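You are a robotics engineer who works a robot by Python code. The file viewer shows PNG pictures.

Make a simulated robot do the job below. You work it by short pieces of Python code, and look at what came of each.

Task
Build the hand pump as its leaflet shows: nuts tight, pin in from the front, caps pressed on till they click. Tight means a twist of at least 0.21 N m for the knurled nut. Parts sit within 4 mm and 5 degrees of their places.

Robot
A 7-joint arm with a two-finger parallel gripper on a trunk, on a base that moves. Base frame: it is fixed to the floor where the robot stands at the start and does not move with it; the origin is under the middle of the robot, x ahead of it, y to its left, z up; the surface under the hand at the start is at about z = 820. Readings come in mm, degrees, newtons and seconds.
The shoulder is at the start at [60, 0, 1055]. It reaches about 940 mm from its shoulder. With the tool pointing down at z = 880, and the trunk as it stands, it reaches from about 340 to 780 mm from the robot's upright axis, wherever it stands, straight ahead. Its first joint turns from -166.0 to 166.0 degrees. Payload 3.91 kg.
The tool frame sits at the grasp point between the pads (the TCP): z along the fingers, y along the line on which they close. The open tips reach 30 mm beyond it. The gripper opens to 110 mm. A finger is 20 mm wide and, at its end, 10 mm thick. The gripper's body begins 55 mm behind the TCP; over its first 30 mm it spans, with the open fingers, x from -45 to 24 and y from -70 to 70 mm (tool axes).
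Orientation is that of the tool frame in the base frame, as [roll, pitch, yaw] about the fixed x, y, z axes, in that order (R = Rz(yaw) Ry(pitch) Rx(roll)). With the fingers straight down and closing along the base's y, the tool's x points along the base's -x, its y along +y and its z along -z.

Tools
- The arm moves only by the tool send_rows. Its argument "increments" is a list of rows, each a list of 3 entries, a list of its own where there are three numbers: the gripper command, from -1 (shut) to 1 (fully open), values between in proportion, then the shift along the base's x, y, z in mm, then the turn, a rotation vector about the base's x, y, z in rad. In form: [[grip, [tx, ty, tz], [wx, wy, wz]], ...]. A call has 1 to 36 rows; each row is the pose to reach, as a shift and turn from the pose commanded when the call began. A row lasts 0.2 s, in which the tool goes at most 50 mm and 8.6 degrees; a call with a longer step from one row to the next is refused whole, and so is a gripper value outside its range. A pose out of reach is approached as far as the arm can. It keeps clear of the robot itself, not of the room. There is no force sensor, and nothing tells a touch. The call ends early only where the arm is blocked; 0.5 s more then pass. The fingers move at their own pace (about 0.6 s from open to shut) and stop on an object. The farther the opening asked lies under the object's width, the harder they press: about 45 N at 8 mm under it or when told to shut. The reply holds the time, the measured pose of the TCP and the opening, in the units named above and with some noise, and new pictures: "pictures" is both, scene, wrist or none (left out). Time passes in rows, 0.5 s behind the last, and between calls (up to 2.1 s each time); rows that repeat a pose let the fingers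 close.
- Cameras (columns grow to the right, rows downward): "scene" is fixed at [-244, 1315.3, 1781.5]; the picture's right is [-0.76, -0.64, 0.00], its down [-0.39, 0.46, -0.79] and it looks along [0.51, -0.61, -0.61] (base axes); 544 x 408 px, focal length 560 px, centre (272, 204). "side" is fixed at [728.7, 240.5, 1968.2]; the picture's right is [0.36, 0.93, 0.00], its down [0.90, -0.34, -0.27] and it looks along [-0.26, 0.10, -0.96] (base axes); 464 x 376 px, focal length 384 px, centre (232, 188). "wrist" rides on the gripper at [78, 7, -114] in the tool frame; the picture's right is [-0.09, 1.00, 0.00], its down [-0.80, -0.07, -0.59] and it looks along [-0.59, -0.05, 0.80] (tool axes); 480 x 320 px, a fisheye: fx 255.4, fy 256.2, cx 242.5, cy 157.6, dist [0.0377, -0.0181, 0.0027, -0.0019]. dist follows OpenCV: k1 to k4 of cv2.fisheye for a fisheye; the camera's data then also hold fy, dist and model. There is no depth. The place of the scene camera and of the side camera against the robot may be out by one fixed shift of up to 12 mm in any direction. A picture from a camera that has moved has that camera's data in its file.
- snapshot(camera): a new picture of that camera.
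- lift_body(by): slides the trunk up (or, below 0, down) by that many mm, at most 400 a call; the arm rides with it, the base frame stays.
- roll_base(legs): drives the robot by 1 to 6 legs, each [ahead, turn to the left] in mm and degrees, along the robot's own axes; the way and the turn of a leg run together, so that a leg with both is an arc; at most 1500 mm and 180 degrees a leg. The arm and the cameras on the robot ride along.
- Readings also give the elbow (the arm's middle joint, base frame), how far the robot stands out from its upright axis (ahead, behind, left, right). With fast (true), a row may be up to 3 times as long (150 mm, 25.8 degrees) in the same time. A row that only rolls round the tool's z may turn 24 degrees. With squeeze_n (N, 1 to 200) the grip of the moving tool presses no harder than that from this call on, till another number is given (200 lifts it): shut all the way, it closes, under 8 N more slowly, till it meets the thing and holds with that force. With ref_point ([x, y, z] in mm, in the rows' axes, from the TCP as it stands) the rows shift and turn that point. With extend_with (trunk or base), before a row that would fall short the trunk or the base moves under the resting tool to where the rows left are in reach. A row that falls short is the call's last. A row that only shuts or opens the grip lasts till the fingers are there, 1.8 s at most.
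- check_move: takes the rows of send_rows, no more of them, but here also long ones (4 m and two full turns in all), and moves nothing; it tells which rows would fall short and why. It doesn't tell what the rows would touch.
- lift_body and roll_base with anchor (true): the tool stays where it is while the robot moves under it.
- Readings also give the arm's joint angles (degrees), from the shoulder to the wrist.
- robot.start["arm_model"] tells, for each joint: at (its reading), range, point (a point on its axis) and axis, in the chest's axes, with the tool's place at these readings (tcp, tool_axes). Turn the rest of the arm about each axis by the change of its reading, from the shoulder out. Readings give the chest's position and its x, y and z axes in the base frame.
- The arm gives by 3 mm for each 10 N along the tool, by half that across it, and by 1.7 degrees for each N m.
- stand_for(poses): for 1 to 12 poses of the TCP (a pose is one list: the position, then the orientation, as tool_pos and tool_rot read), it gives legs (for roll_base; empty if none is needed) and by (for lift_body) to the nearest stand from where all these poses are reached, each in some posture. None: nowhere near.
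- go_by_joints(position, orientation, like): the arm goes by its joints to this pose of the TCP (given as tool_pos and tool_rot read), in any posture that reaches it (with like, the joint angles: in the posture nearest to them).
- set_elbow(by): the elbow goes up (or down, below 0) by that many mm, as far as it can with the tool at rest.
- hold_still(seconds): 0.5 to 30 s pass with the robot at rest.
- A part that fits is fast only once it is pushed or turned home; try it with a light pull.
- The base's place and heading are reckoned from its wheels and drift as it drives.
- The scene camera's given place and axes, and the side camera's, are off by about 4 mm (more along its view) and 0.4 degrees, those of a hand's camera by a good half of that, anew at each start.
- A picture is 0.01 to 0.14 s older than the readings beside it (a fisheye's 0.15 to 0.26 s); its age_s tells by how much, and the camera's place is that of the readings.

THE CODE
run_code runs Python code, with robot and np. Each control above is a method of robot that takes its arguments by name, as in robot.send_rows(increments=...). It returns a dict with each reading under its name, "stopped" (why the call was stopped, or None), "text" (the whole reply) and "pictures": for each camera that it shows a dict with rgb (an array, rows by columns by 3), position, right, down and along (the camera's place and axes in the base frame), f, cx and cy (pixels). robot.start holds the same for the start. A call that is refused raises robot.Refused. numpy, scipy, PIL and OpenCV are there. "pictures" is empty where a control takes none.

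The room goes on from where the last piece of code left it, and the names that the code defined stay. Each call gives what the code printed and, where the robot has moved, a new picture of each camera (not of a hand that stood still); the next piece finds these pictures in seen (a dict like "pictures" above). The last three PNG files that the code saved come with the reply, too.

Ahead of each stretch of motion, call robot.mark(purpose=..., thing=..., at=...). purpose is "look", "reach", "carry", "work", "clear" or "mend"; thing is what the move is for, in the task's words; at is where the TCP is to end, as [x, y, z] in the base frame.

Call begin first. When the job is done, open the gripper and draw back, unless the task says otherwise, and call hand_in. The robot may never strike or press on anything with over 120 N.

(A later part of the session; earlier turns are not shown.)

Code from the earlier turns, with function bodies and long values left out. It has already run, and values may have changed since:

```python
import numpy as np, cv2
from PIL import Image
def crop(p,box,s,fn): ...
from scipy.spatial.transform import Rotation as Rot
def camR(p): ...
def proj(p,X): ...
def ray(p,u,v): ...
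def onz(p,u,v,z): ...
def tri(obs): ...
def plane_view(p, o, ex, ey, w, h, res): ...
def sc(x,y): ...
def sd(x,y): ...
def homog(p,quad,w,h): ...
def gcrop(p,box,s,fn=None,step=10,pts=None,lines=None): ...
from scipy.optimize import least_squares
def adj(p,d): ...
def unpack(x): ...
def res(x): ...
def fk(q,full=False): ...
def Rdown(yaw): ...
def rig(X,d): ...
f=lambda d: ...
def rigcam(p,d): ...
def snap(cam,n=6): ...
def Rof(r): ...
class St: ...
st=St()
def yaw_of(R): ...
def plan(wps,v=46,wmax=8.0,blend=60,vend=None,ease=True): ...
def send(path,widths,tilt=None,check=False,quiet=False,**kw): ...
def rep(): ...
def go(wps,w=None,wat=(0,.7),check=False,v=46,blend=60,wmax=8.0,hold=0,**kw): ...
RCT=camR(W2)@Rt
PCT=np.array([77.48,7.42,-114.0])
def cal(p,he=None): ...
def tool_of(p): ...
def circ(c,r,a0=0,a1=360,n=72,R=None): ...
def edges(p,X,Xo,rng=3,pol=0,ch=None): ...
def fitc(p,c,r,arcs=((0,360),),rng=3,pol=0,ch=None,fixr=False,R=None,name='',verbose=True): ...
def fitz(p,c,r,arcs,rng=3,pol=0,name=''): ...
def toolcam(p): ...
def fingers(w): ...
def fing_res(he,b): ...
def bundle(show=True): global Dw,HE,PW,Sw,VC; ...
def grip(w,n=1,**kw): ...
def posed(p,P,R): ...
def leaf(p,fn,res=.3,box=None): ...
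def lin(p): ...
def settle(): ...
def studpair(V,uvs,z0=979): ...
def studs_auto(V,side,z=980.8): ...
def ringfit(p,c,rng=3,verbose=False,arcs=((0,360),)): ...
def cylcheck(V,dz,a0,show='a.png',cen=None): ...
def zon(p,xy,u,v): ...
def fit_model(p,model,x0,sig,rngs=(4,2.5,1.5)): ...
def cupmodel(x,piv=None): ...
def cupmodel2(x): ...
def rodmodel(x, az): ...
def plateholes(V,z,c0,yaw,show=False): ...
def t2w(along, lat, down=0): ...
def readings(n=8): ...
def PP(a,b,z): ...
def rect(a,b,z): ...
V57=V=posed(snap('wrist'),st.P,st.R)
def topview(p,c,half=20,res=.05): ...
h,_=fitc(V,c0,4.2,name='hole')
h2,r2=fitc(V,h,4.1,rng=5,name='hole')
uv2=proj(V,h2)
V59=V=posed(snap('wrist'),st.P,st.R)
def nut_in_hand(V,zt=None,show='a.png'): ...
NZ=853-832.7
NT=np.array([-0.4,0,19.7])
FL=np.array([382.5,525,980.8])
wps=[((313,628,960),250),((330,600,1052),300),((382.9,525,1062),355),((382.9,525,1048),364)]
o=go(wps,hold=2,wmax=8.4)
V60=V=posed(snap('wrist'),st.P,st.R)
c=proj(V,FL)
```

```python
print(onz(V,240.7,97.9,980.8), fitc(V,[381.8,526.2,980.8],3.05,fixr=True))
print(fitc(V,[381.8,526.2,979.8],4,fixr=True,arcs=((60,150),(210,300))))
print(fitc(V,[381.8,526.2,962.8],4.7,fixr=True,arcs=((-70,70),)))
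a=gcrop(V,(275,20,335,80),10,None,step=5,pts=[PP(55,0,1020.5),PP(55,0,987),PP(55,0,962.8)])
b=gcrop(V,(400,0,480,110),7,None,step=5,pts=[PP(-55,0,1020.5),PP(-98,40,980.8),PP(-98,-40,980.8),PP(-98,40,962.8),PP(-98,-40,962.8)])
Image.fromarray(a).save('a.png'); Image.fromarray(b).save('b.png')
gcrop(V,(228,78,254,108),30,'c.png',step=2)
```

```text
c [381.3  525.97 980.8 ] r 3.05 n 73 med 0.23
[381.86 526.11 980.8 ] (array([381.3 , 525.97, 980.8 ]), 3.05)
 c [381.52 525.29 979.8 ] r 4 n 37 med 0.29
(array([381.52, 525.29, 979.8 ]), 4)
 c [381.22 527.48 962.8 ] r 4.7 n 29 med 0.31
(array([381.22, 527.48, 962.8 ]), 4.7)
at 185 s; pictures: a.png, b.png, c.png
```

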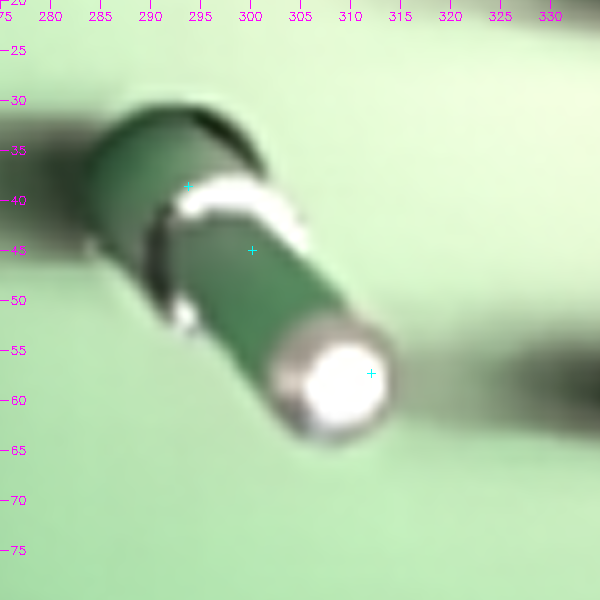

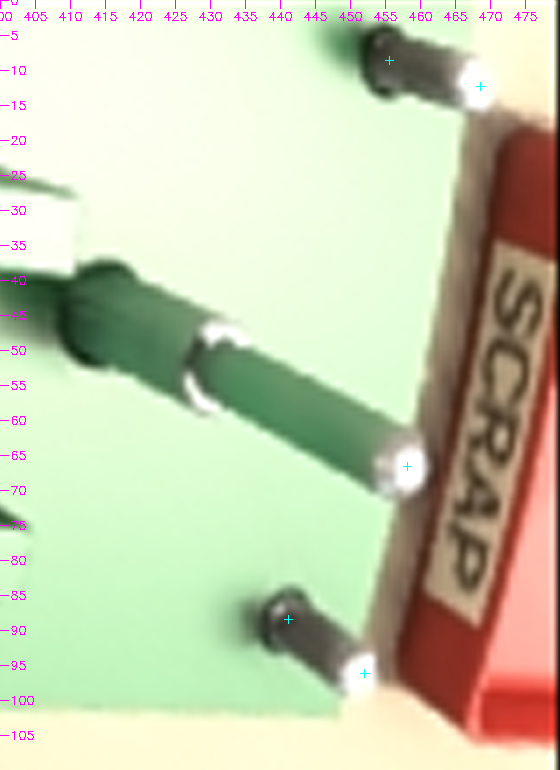

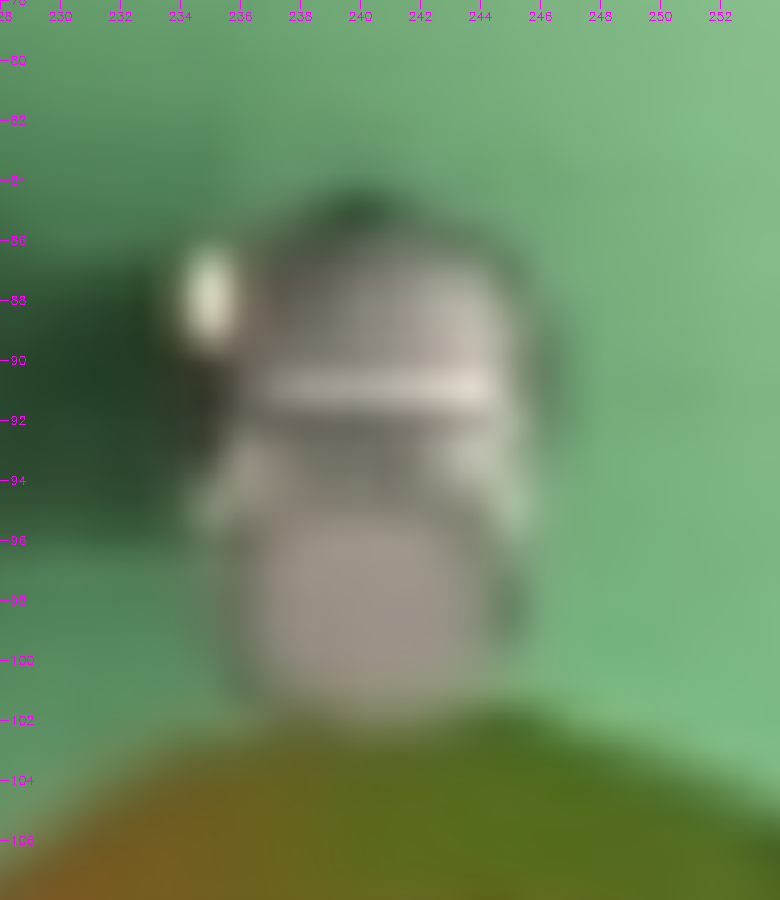

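```python
FLm=onz(V,240.3,98.7,980.8); print(FLm)
def blobc(V,X,rad=7,thr=None):
    c=proj(V,X); g=V['rgb'].astype(float).min(2); yy,xx=np.mgrid[:g.shape[0],:g.shape[1]]
    for it in range(3):
        m=(xx-c[0])**2+(yy-c[1])**2<rad*rad; hi=g[m].max(); lo=np.percentile(g[m],35); w=np.clip((g-(lo+.5*(hi-lo)))/(hi-lo)*3,0,1)*m
        c=np.array([(w*xx).sum(),(w*yy).sum()])/w.sum()
    return c
tipL60=onz(V,309.5,58.3,1020.5); print(tipL60, fitc(V,tipL60,2.2,rng=2))
P=FLm[:2]+[0.42,0.03]
send(np.array([[*P,z,366] for z in (1038,1026,1019,1017,1017)]),[0]*5)
V61=V=posed(snap('wrist'),st.P,st.R)
print(fitc(V,tipL60,2.2,rng=3))
c=proj(V,tipL60)
a=gcrop(V,(c[0]-20,c[1]-20,c[0]+20,c[1]+20),15,None,step=5,lines=[circ(tipL60,2.2,0,360,30)])
c=proj(V,FLm)
b=gcrop(V,(222,90,262,130),15,None,step=5,lines=[circ(FLm*[1,1,0]+[0,0,962.8],4.7,0,360,40)])
Image.fromarray(np.hstack([a,b])).save('a.png')
```

```text
[381.2  526.42 980.8 ]
 c [ 423.51  486.37 1020.5 ] r 2.37 n 73 med 0.1
[ 423.59  486.36 1020.5 ] (array([ 423.51,  486.37, 1020.5 ]), np.float64(2.3667248080051846))
t 185.7 tcp [380.6, 524.4, 1017.6] err [-1.  -2.1  0.6] roterr [-0.   0.3 -0.3] yaw 366.0 w 26.7 q [-48.2, -3.6, -24.5, 136.7, -2.1, 46.8, -160.1] chest z 1053.4
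 c [ 424.05  486.85 1020.5 ] r 2.22 n 73 med 0.1
(array([ 424.05,  486.85, 1020.5 ]), np.float64(2.219481727764453))
at 186 s; pictures: scene, wrist, side, a.png
```

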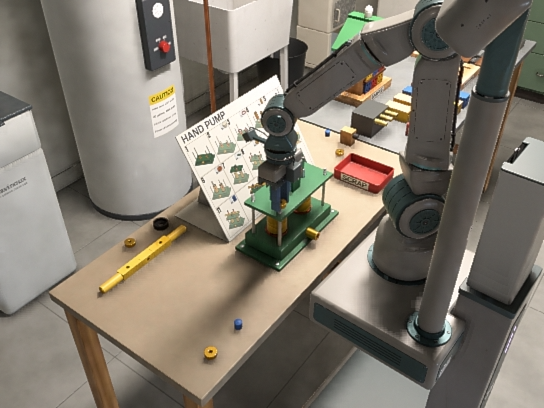

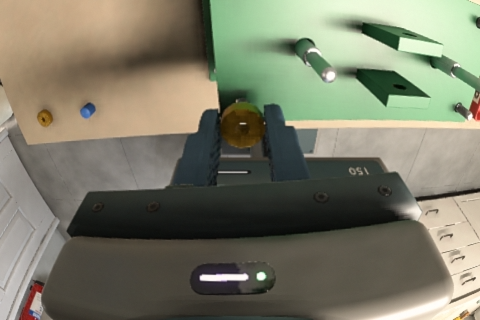

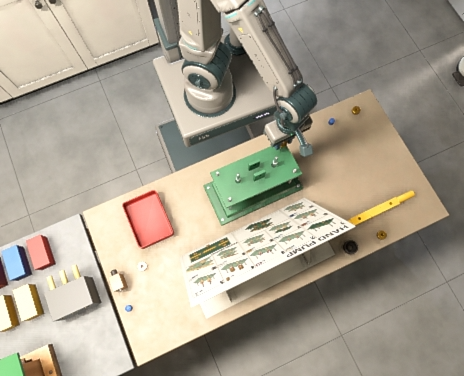

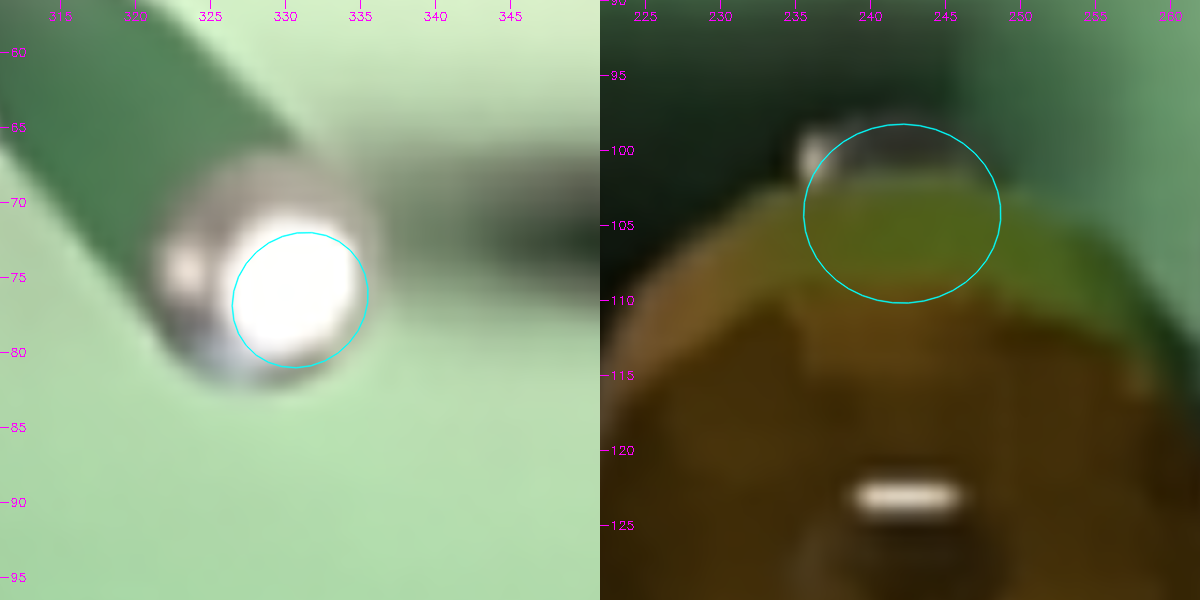

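```python
P=P+[0.4,0.3]
send(np.array([[*P,z,366] for z in (1014,1011,1008.5,1006,1006)]),[0]*5)
V62=V=posed(snap('wrist'),st.P,st.R)
print(fitz if False else '')
def nutpic(V,fn='a.png'):
    S=snap('scene',8); c=proj(S,t2w(0,0,30))
    a=gcrop(S,(int(c[0])-18,int(c[1])-18,int(c[0])+18,int(c[1])+18),18,None,step=5)
    b=gcrop(V,(206,92,278,164),9,None,step=10,lines=[circ(t2w(*NT),13.6,0,360,40)])
    Image.fromarray(np.hstack([a,b])).save(fn)
nutpic(V)
print(fitc(V,tipL60+[.5,.5,0],2.2,rng=4))
```

```text
t 186.8 tcp [383.0, 525.0, 1005.9] err [ 1.  -1.8 -0.1] roterr [-0.1  0.3 -0.2] yaw 366.0 w 26.7 q [-48.0, -2.0, -24.6, 137.5, -1.5, 44.7, -160.8] chest z 1054.5

 c [ 423.98  486.59 1020.5 ] r 2.63 n 17 med 0.18
(array([ 423.98,  486.59, 1020.5 ]), np.float64(2.6317145199751435))
at 187 s; pictures: scene, wrist, side, a.png
```

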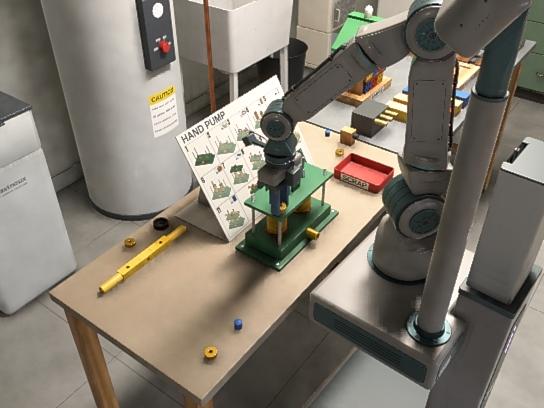

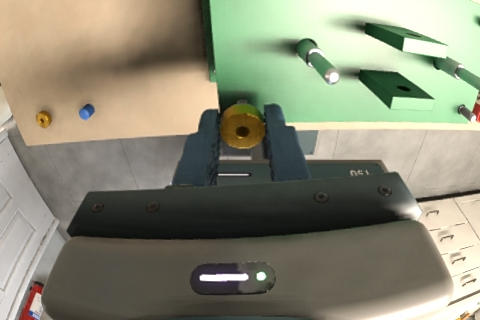

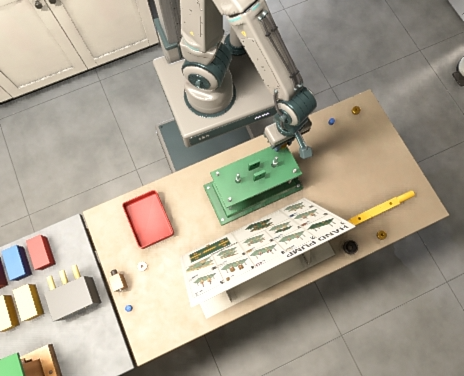

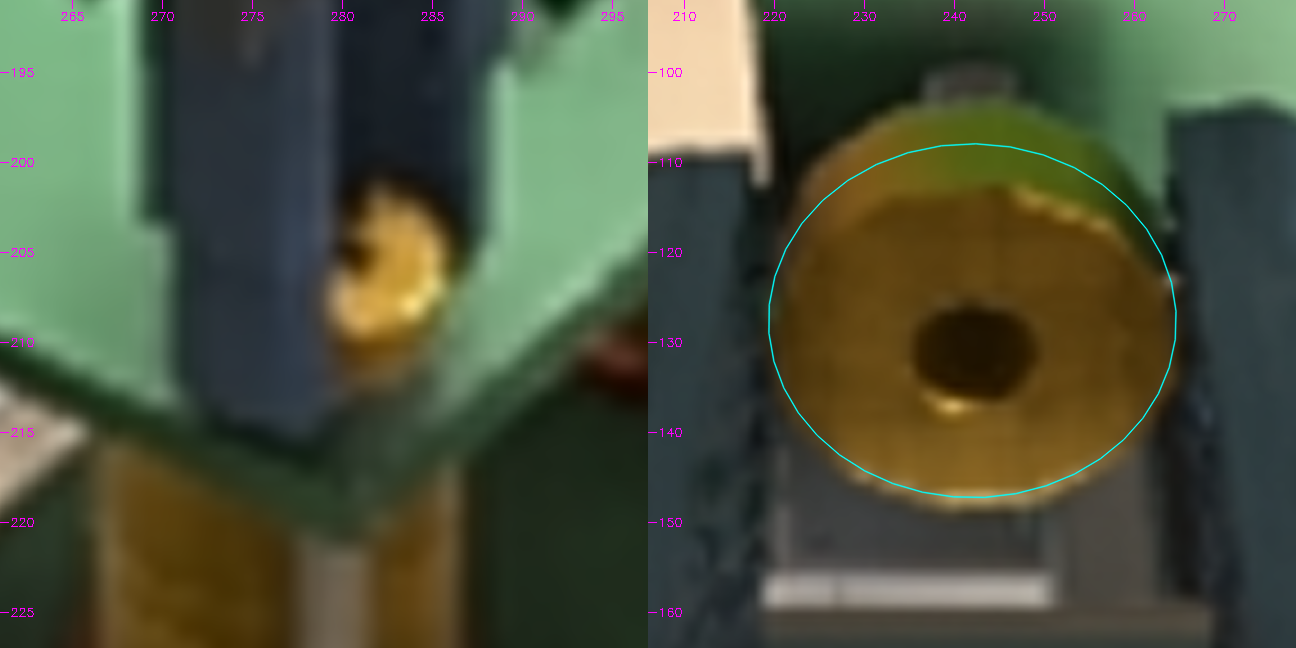

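```python
def rawpose(n=10):
    p=snap('wrist',n)
    Rc=np.array([p['right'],p['down'],p['along']])
    R=(RCT0.T@Rc).T if 'RCT0' in globals() else (RCT.T@Rc).T
    Pp=p['position']-R@(PCT0 if 'PCT0' in globals() else PCT)
    print('reading tcp',Pp.round(2),'err',(Pp-st.P).round(2),'rot',np.degrees(Rot.from_matrix(R@st.R.T).as_rotvec()).round(2),'sd',p['sd'][:3].round(2))
    return p,Pp,R
p,Pp,R=rawpose()
print(PCT,RCT)
V=posed(p,st.P,st.R)
gcrop(V,(180,10,480,160),4.5,'a.png',step=20,pts=[tipL60,FLm,FLm*[1,1,0]+[4.7,0,962.8],PP(-98,-40,980.8),PP(-55,0,1020.5)])
gcrop(V61,(180,10,480,160),4.5,'b.png',step=20,pts=[tipL60,FLm,FLm*[1,1,0]+[4.7,0,962.8],PP(-98,-40,980.8),PP(-55,0,1020.5)])
```

```text
reading tcp [ 384.53  525.23 1006.27] err [ 2.52 -1.52  0.27] rot [-0.33  0.27 -0.37] sd [0. 0. 0.]
[  77.48    7.42 -114.  ] [[-0.09  1.    0.  ]
 [-0.8  -0.07 -0.6 ]
 [-0.59 -0.05  0.8 ]]
at 187 s; pictures: a.png, b.png
```

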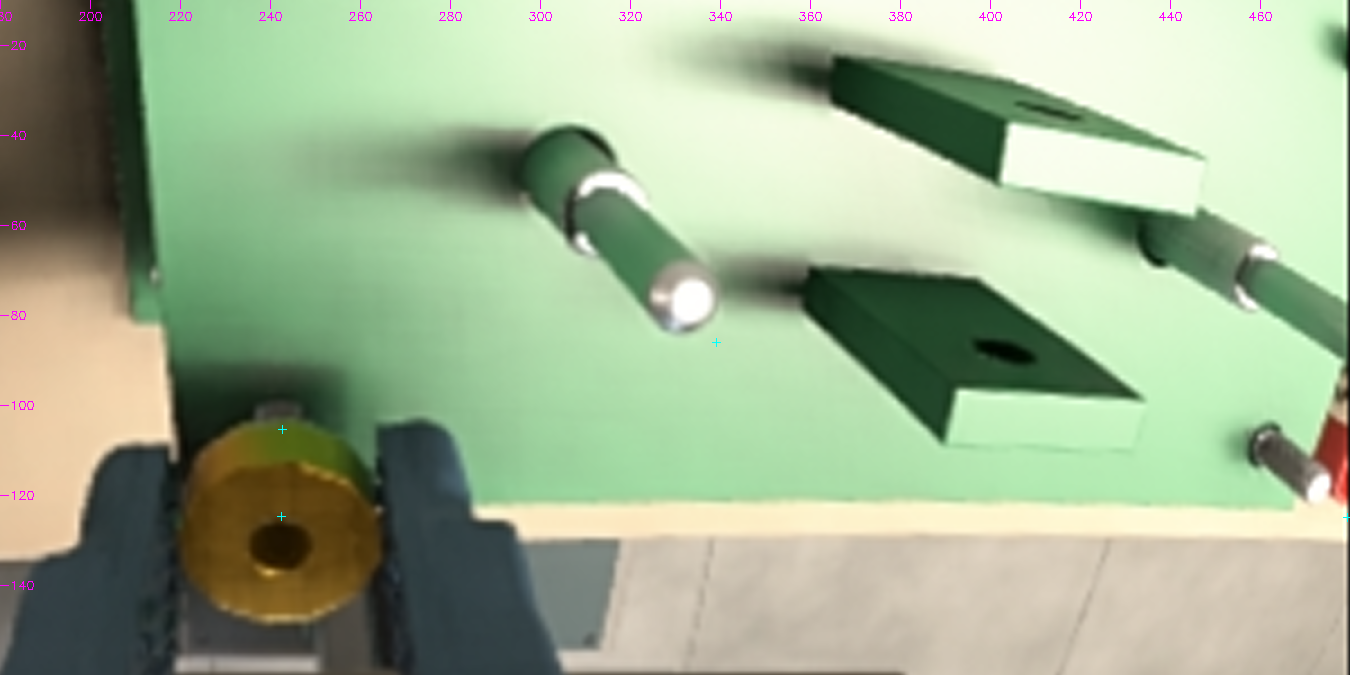

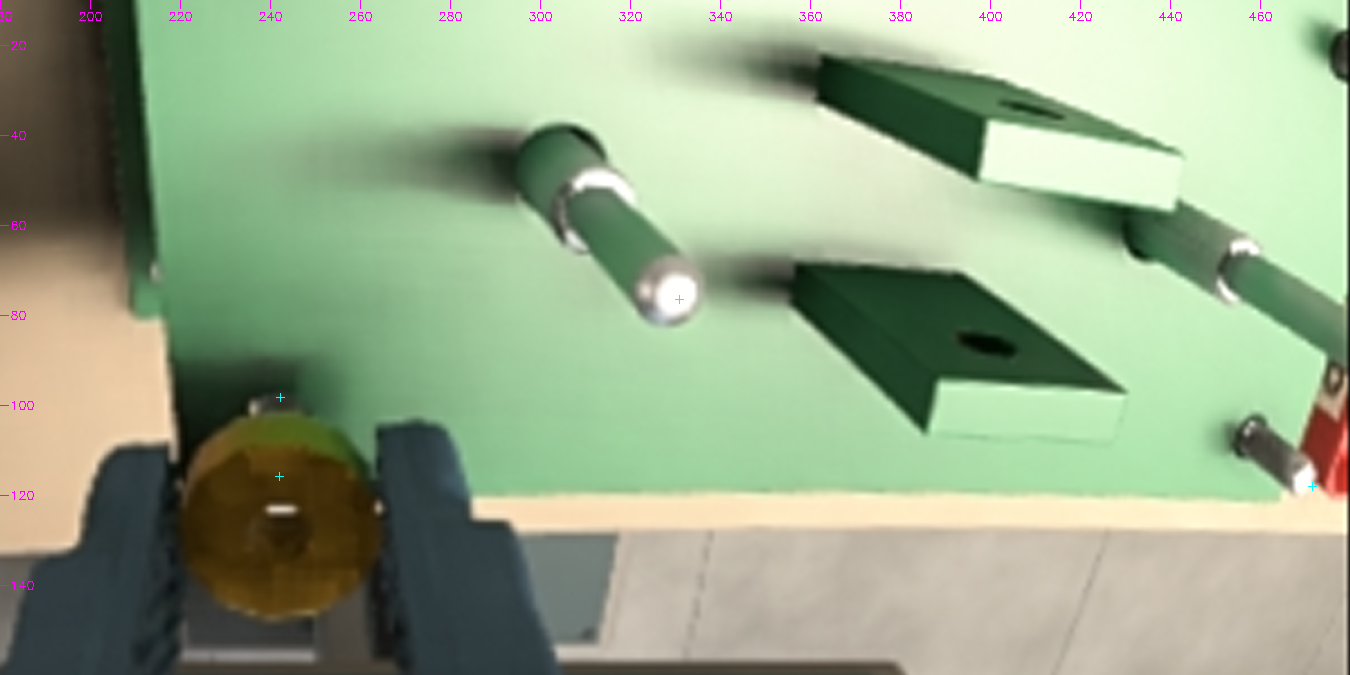

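```python
def track(pa,pb,uvs,win=15,init=None):
    ga=cv2.cvtColor(pa['rgb'],cv2.COLOR_RGB2GRAY); gb=cv2.cvtColor(pb['rgb'],cv2.COLOR_RGB2GRAY)
    p0=np.float32(uvs).reshape(-1,1,2)
    if init is None: p1,s,e=cv2.calcOpticalFlowPyrLK(ga,gb,p0,None,winSize=(win,win),maxLevel=2)
    else: p1,s,e=cv2.calcOpticalFlowPyrLK(ga,gb,p0,np.float32(init).reshape(-1,1,2),winSize=(win,win),maxLevel=1,flags=cv2.OPTFLOW_USE_INITIAL_FLOW)
    return p1.reshape(-1,2)
def solvepose(p,Xs,uvs,P0,R0,srot=.5,verbose=True):
    def f(x):
        q=posed(p,P0+x[:3],Rot.from_rotvec(np.radians(x[3:])).as_matrix()@R0)
        return np.r_[((proj(q,np.array(Xs))-uvs)/.4).ravel(),x[3:]/srot]
    s=least_squares(f,np.zeros(6),loss='soft_l1')
    if verbose: print('true-cmd',s.x[:3].round(2),'rot',s.x[3:].round(2),'res px',(np.abs(s.fun[:-3]).reshape(-1,2).max(1)*.4).round(1))
    return s.x
F=[((329.8,75),1020.5),((388,94.3),1011),((429.5,97),1011),((399,36.5),1011),((397.5,49.5),1011),((442.5,44),1011),((356.5,69),962.8),((362,23),962.8),((469.5,116),980.8),((44,118),833),((87,110),836),((458,106),962.8)]
uv=[f[0] for f in F]; Xs=[onz(V61,*f[0],f[1]) for f in F]
uv2=track(V61,V,uv); print(np.c_[uv,uv2-np.array(uv)].round(1))
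x=solvepose(V,Xs,uv2,st.P,st.R,srot=2)
print(st.last['text'])
S=snap('scene',10); c=proj(S,t2w(0,0,0))
ft=[t2w(a,s_*b,30) for a in(-10,10) for s_ in(-1,1) for b in (13.4,23.4)]
gcrop(S,(int(c[0])-35,int(c[1])-50,int(c[0])+35,int(c[1])+30),12,'a.png',pts=ft)
```

```text
[[329.8  75.    3.2   1.3]
 [388.   94.3   3.9   1.9]
 [429.5  97.    3.8   1.6]
 [399.   36.5   4.6   0.5]
 [397.5  49.5   4.5   0.8]
 [442.5  44.    3.3   0.4]
 [356.5  69.    3.    1.4]
 [362.   23.    3.    0.3]
 [469.5 116.    3.2   1.7]
 [ 44.  118.   -1.    0.8]
 [ 87.  110.   -1.    1.1]
 [458.  106.    3.3   1.8]]
true-cmd [-1.07  0.03  7.36] rot [ 0.09 -0.23  0.03] res px [0.1 0.1 0.4 0.1 0.2 1.4 0.3 0.1 0.2 0.2 0.2 0.3]
t: 186.8
tool_pos: [383.0, 525.0, 1005.9]
tool_rot: [179.9, 0.3, 5.8]
gripper_width: 26.7
joint angles: [-48.0, -2.0, -24.6, 137.5, -1.5, 44.7, -160.8]
elbow: [135.6, 410.2, 1432.7]
joints allow a turn about the tool's z of: [330.0, -10.0]
trunk travel left (down, up): [-500.0, 110.0]
robot x, y, heading: [51.3, 407.2, 0.4]
stands out: [436.0, 252.0, 265.0, 258.0]
chest position: [50.6, 408.2, 1054.5]
chest axes: [[1.0, 0.0078, -0.0005], [-0.0078, 1.0, -0.0001], [0.0005, 0.0001, 1.0]]
at 187 s; pictures: a.png
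```

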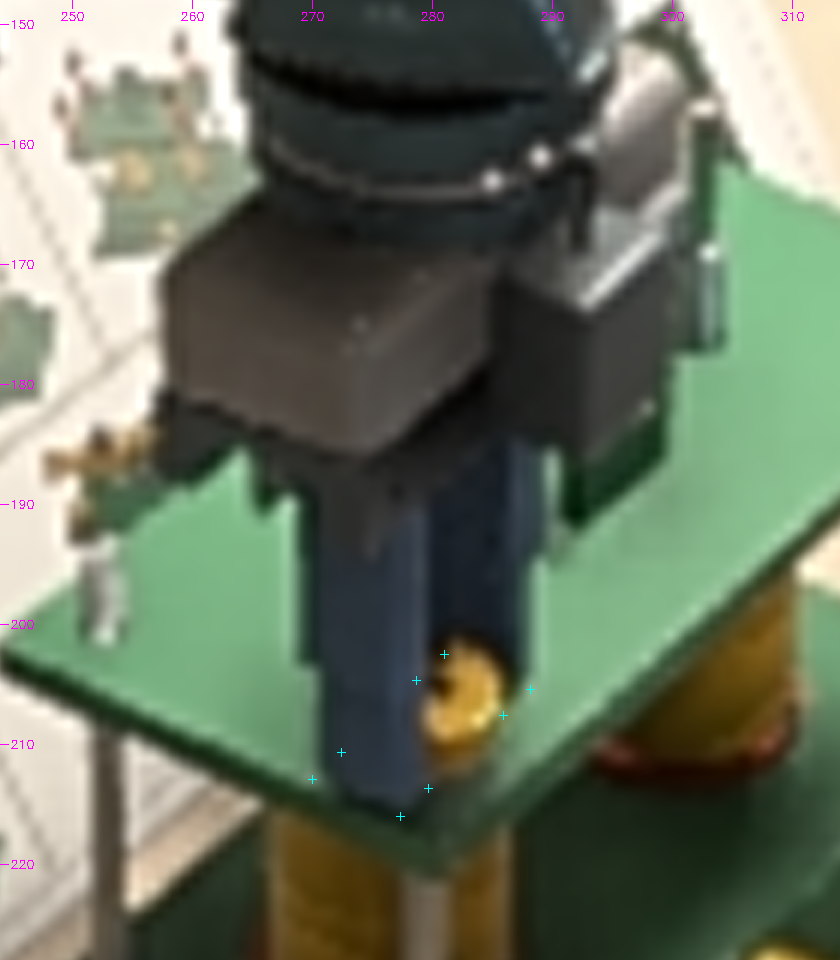

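```python
Ptrue=st.P+x[:3]; Rtrue=Rot.from_rotvec(np.radians(x[3:])).as_matrix()@st.R
VT=posed(V,np.zeros(3),np.eye(3))   # tool frame camera
def prof(p,u0,u1,v0,v1):
    return p['rgb'][v0:v1,u0:u1].astype(float).mean(1)
import matplotlib
```

```text
Traceback (most recent call last):
  File "code103", line 5, in <module>
    import matplotlib
ModuleNotFoundError: No module named 'matplotlib'
at 187 s; pictures: none, as the robot has not moved
```

```python
Ptrue=st.P+x[:3]; Rtrue=Rot.from_rotvec(np.radians(x[3:])).as_matrix()@st.R
V62=V
def bright(p,g=.6):
    q=dict(p); q['rgb']=(255*(p['rgb']/255.)**g).astype(np.uint8); return q
ims=[gcrop(bright(p),(222,94,262,154),13,None,step=5) for p in (V59,V61,V62)]
Image.fromarray(np.hstack(ims)).save('a.png')
```

```text
at 187 s; pictures: a.png
```

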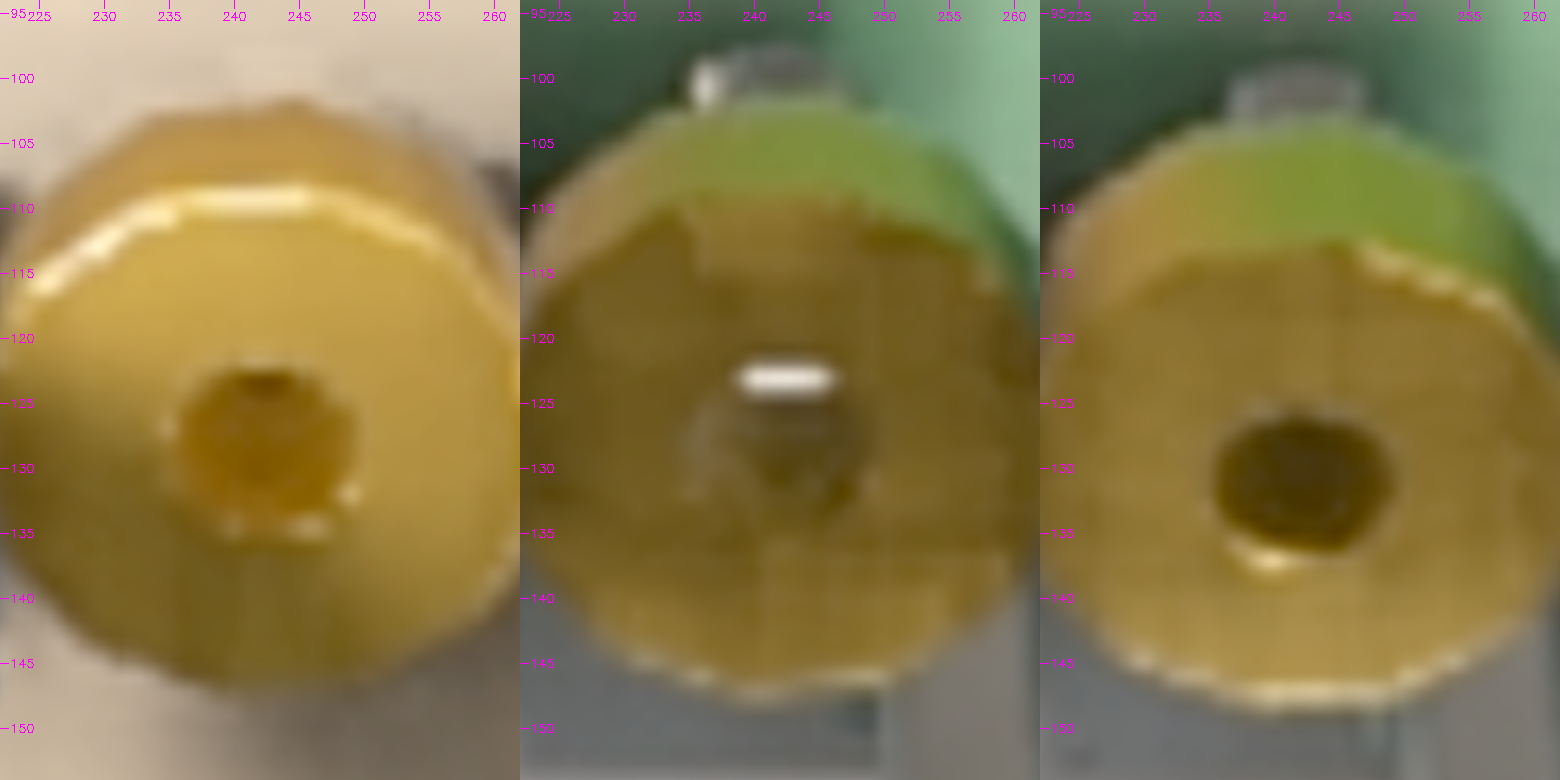

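```python
VT=posed(V,np.zeros(3),np.eye(3))
def nutpts(x,z,th,R=13.4,t=8.5,r=4.2):
    # tool frame: z down. th>0: near (+x) side up
    c,s=np.cos(np.radians(th)),np.sin(np.radians(th))
    ex=np.array([c,0,-s]); ez=np.array([s,0,c]); o=np.array([x,0,z])
    return np.array([o+R*ex+t*ez,o+R*ex,o+r*ex,o-r*ex,o-R*ex]),o,ex,ez
b4=np.array([102.0,108.7,122.3,134.3,147.7]); af=np.array([103.0,112.8,126.0,136.5,148.8])
s=least_squares(lambda q:proj(VT,nutpts(q[0],19.7,0,*q[1:])[0])[:,1]-b4,[0,13.4,8,4.2]); print(s.x,s.fun.round(2)); sh=s.x[1:]
s2=least_squares(lambda q:np.r_[proj(VT,nutpts(*q,*sh)[0])[:,1]-af-s.fun,(q[1]-19.7)*.1],[0,19.7,10]); print(s2.x,s2.fun.round(2))
_,o,ex,ez=nutpts(*s2.x,*sh)
print('disc centre',o+ez*sh[1]/2,'bottom',[(H,(o+ez*H).round(2)) for H in(12,13,14,15,16)])
stud=FLm+[.4,.3,0]; print('stud top in tool',Rtrue.T@(stud-Ptrue))
print('stud base near edge in tool', Rtrue.T@(onz(posed(V,Ptrue,Rtrue),241.8,98.9,962.8)-Ptrue))
```

```text
[-0.58 13.53  8.89  4.18] [ 0.   -0.32  0.33  0.35 -0.38]
[ 1.3  13.28  9.71] [ 0.29  0.08 -0.42  0.09 -0.07 -0.64]
disc centre [ 2.05  0.   17.66] bottom [(12, array([ 3.33,  0.  , 25.11])), (13, array([ 3.49,  0.  , 26.1 ])), (14, array([ 3.66,  0.  , 27.08])), (15, array([ 3.83,  0.  , 28.07])), (16, array([ 4.  ,  0.  , 29.05]))]
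stud top in tool [ 0.51  0.16 32.56]
stud base near edge in tool [ 5.35  0.29 50.58]
at 187 s; pictures: none, as the robot has not moved
```

```python
robot.mark(purpose='mend',thing='nut',at=[384.2,526.7,1009.5])
Xs61=Xs; uv61=np.array(uv)
def truepose(V,ref=None,verbose=True):
    pa,uva,Xa=ref if ref else (V61,uv61,Xs61)
    uv2=track(pa,V,uva); return solvepose(V,Xa,uv2,st.P,st.R,srot=1,verbose=verbose)
send(np.array([[382.6,526.75,1009.5,366],[383.6,526.75,1009.5,366],[384.4,526.75,1009.5,366],[384.4,526.75,1009.5,366]]),[0]*4)
V63=V=posed(snap('wrist'),st.P,st.R); x=truepose(V); print(st.P+x[:3])
ims=[gcrop(bright(p),(222,94,262,154),13,None,step=5) for p in (V61,V62,V63)]
Image.fromarray(np.hstack(ims)).save('a.png')
```

```text
t 187.9 tcp [383.1, 524.9, 1009.0] err [-1.3 -1.9 -0.5] roterr [-0.   0.3 -0.3] yaw 366.0 w 26.7 q [-47.8, -2.3, -24.7, 137.2, -1.4, 45.3, -161.1] chest z 1053.9
true-cmd [-1.6   0.09 -1.71] rot [-0.03  0.08 -0.03] res px [0.2 0.1 0.1 0.1 0.1 0.1 0.3 1.7 1.1 0.  0.1 0.4]
[ 382.8   526.84 1007.79]
at 188 s; pictures: scene, wrist, side, a.png
```

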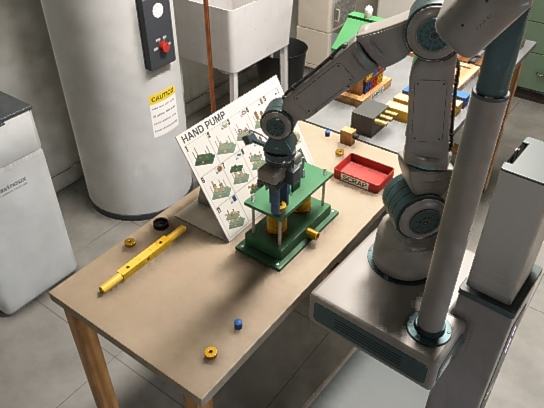

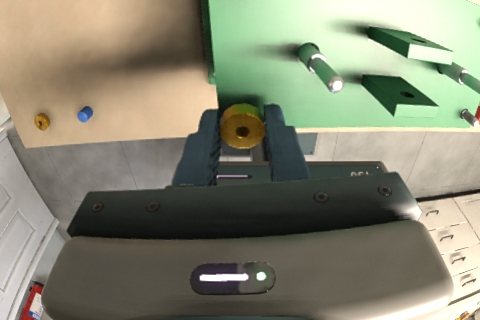

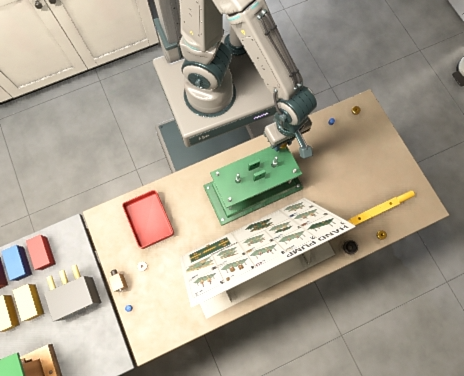

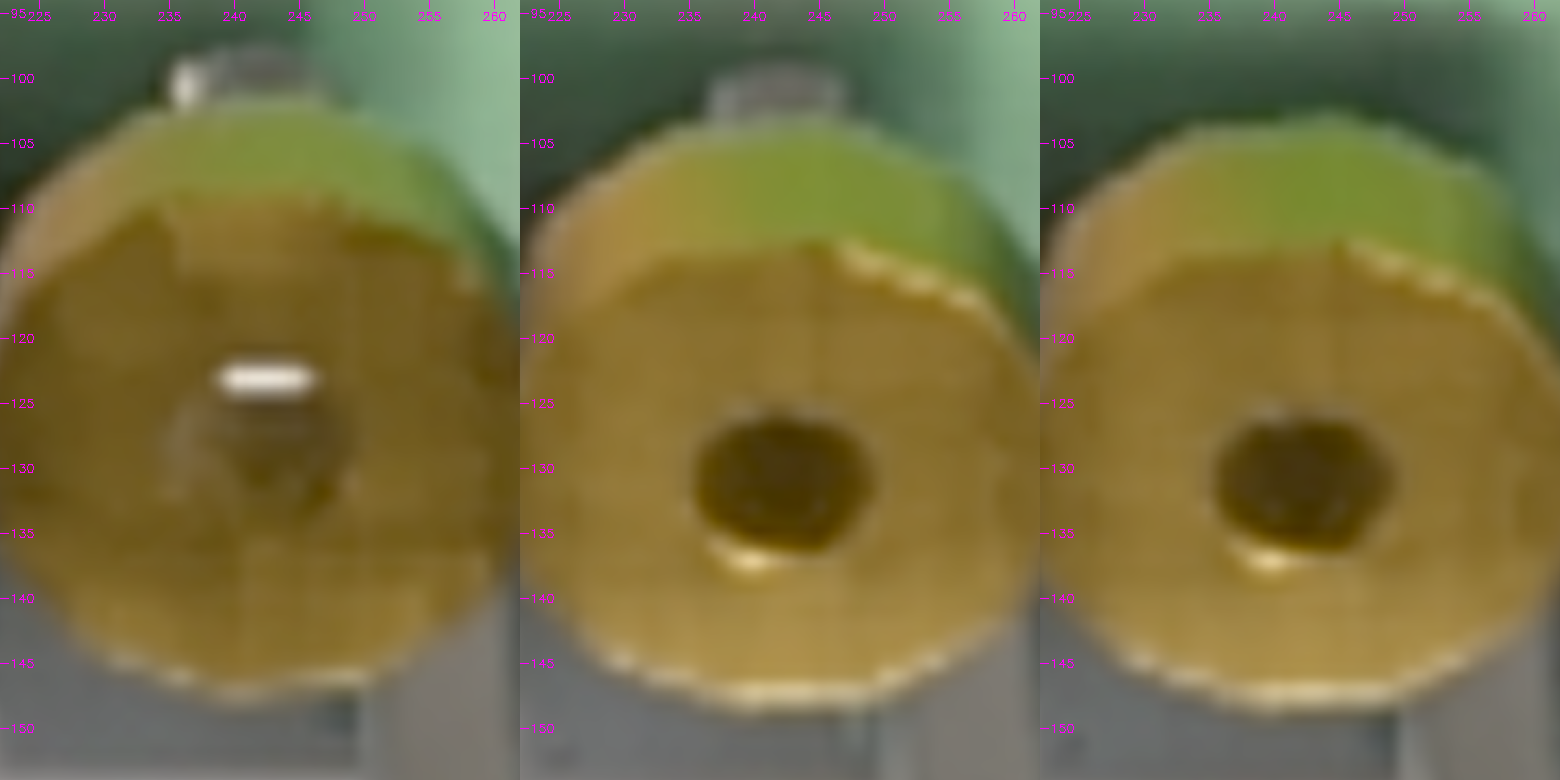

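```python
def render_pred(pa,zfun,q):
    pass
F60=[((309.5,58.3),1020.5),((458,66.5),1020.5),((451.5,96.5),980.8),((56.5,116),833),((98.5,107),836)]
gcrop(V60,(280,0,480,120),6,'a.png',step=10)
ims=[gcrop(bright(p),(222,94,262,154),13,None,step=5) for p in (V59,V60,V61)]
Image.fromarray(np.hstack(ims)).save('b.png')
```

```text
at 188 s; pictures: a.png, b.png
```

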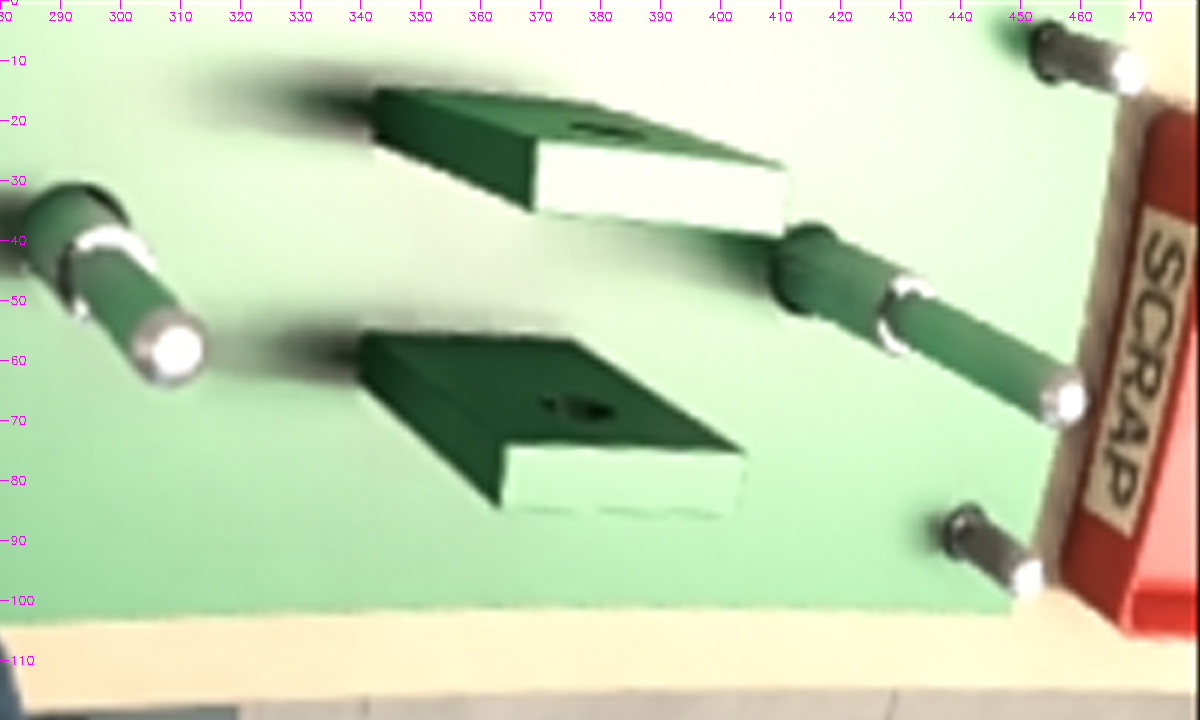

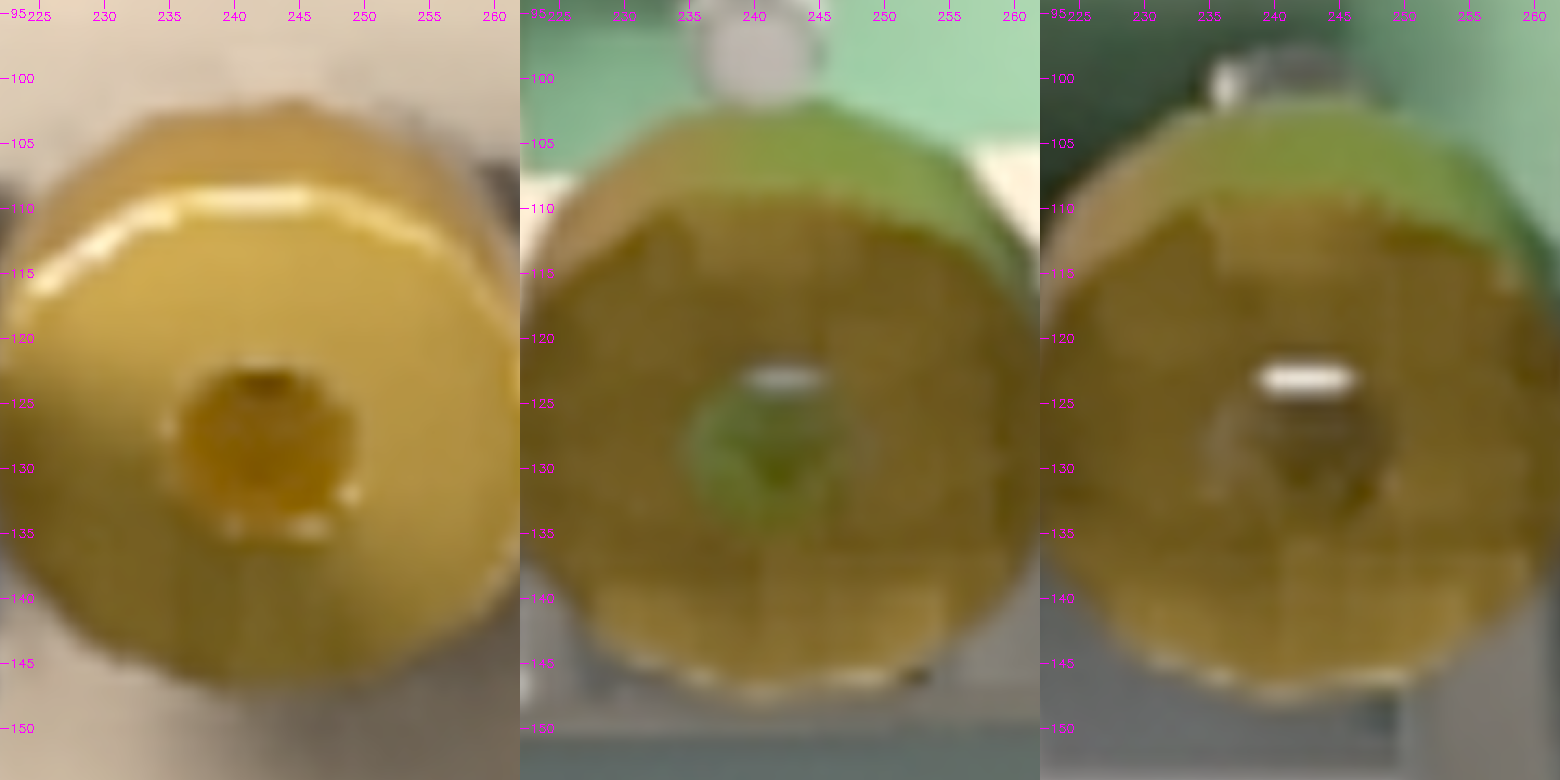

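```python
from scipy.ndimage import map_coordinates
def rays(p,U,Vv):
    return np.array([ray(p,u,v) for u,v in zip(U.ravel(),Vv.ravel())])
def mkref(pa,feats,h=5):
    """feats: ((u,v),z). patches are taken as level planes through the point"""
    ref=[]; g=cv2.cvtColor(pa['rgb'],cv2.COLOR_RGB2GRAY).astype(float)
    for (u,v),z in feats:
        U,Vv=np.meshgrid(np.arange(-h,h+1)+round(u),np.arange(-h,h+1)+round(v)); ok=(U>=0)&(U<480)&(Vv>=0)&(Vv<320); U,Vv=U[ok],Vv[ok]
        d=rays(pa,U,Vv); X=pa['position']+d*((z-pa['position'][2])/d[:,2])[:,None]
        ref.append((onz(pa,u,v,z),X,g[Vv,U]))
    return ref
def truepose2(p,ref,P0,R0,x0=None,rng=12,srot=.7,verbose=True):
    g=cv2.cvtColor(p['rgb'],cv2.COLOR_RGB2GRAY).astype(float); x=np.zeros(6) if x0 is None else np.array(x0,float)
    for it in range(2):
        q=posed(p,P0+x[:3],Rot.from_rotvec(np.radians(x[3:])).as_matrix()@R0); Xs=[];uvs=[];sc=[]
        for Xc,X,val in ref:
            uv=proj(q,X); c=proj(q,Xc)
            if not(4<c[0]<476 and 4<c[1]<316): continue
            vv=(val-val.mean())/(val.std()+1e-6)
            def ncc(d):
                w=map_coordinates(g,[uv[:,1]+d[1],uv[:,0]+d[0]],order=1,mode='nearest'); return -((w-w.mean())/(w.std()+1e-6)*vv).mean()
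            r=rng if it==0 else 2
            G=[(ncc((a,b)),a,b) for a in range(-r,r+1) for b in range(-r,r+1)]; _,a,b=min(G)
            s=minimize(ncc,[a,b],method='Nelder-Mead',options=dict(xatol=.02,fatol=1e-5,initial_simplex=np.array([[a,b],[a+.5,b],[a,b+.5]])))
            if -s.fun>.8: Xs.append(Xc); uvs.append(c+s.x); sc.append(-s.fun)
        def f(y):
            q=posed(p,P0+y[:3],Rot.from_rotvec(np.radians(y[3:])).as_matrix()@R0)
            return np.r_[((proj(q,np.array(Xs))-uvs)/.4).ravel(),y[3:]/srot]
        s=least_squares(f,x,loss='cauchy'); x=s.x
    if verbose: print('true-cmd',x[:3].round(2),'rot',x[3:].round(2),'true',(P0+x[:3]).round(2),'res',(np.abs(s.fun[:-3]).reshape(-1,2).max(1)*.4).round(1))
    return x
from scipy.optimize import minimize
F60=[((309.5,58.3),1020.5),((458,66.5),1020.5),((451.5,96.5),980.8),((56.5,116),833),((98.5,107),836),((364,74),1011),((404,75.5),1011),((363.5,84.5),1011),((369.5,23),1011),((369,35),1011),((340,55.5),962.8),((342.5,14.5),962.8),((376,56.5),962.8),((292,32),962.8),((441,86),962.8),((222,107),962.8)]
ref60=mkref(V60,F60)
R366=Rdown(366)
truepose2(V61,ref60,np.array([381.62,526.45,1017]),R366)
truepose2(V62,ref60,np.array([382.02,526.75,1006]),R366,x0=[0,0,7,0,0,0])
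x=truepose2(V63,ref60,st.P,R366)
```

```text
true-cmd [0.15 0.36 2.11] rot [-0.04  0.02 -0.06] true [ 381.77  526.81 1019.11] res [0.1 0.4 0.2 0.1 0.2 0.1 0.1 0.  0.2 0.2 0.  0.3 0.1 0.1]
true-cmd [-0.97  0.28  9.04] rot [ 0.02 -0.17 -0.05] true [ 381.05  527.03 1015.04] res [0.1 0.4 0.1 0.  0.2 0.5 0.2 0.1 0.1 0.4 0.1 0.3 0.  0.2]
true-cmd [-1.42  0.49  0.22] rot [-0.08  0.09 -0.06] true [ 382.98  527.24 1009.72] res [0.  0.3 0.1 0.1 0.3 0.2 0.1 0.  0.2 0.2 0.2 0.1 0.1 0. ]
at 188 s; pictures: none, as the robot has not moved
```

```python
send(np.array([[382.8,526.6,1008.5,366],[382.4,526.5,1008,366],[382.4,526.5,1008,366]]),[0,33,33])
V64=V=posed(snap('wrist'),st.P,st.R); x=truepose2(V,ref60,st.P,st.R)
ims=[gcrop(bright(p),(222,94,262,154),13,None,step=5) for p in (V61,V63,V64)]
Image.fromarray(np.hstack(ims)).save('a.png')
S=snap('scene',10); c=proj(S,t2w(0,0,30))
gcrop(S,(int(c[0])-25,int(c[1])-25,int(c[0])+25,int(c[1])+20),16,'b.png')
```

```text
t 188.6 tcp [380.2, 524.5, 1008.4] err [-2.2 -2.   0.4] roterr [-0.1  0.3 -0.4] yaw 366.0 w 32.8 q [-47.9, -2.4, -24.6, 137.5, -1.4, 45.0, -160.8] chest z 1053.9
true-cmd [-0.32  0.3   0.52] rot [ 0.03  0.08 -0.07] true [ 382.08  526.8  1008.52] res [0.1 0.1 0.  0.1 0.1 0.2 0.1 0.2 0.1 0.1 0.2 0.1 0. ]
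at 189 s; pictures: scene, wrist, side, a.png, b.png
```

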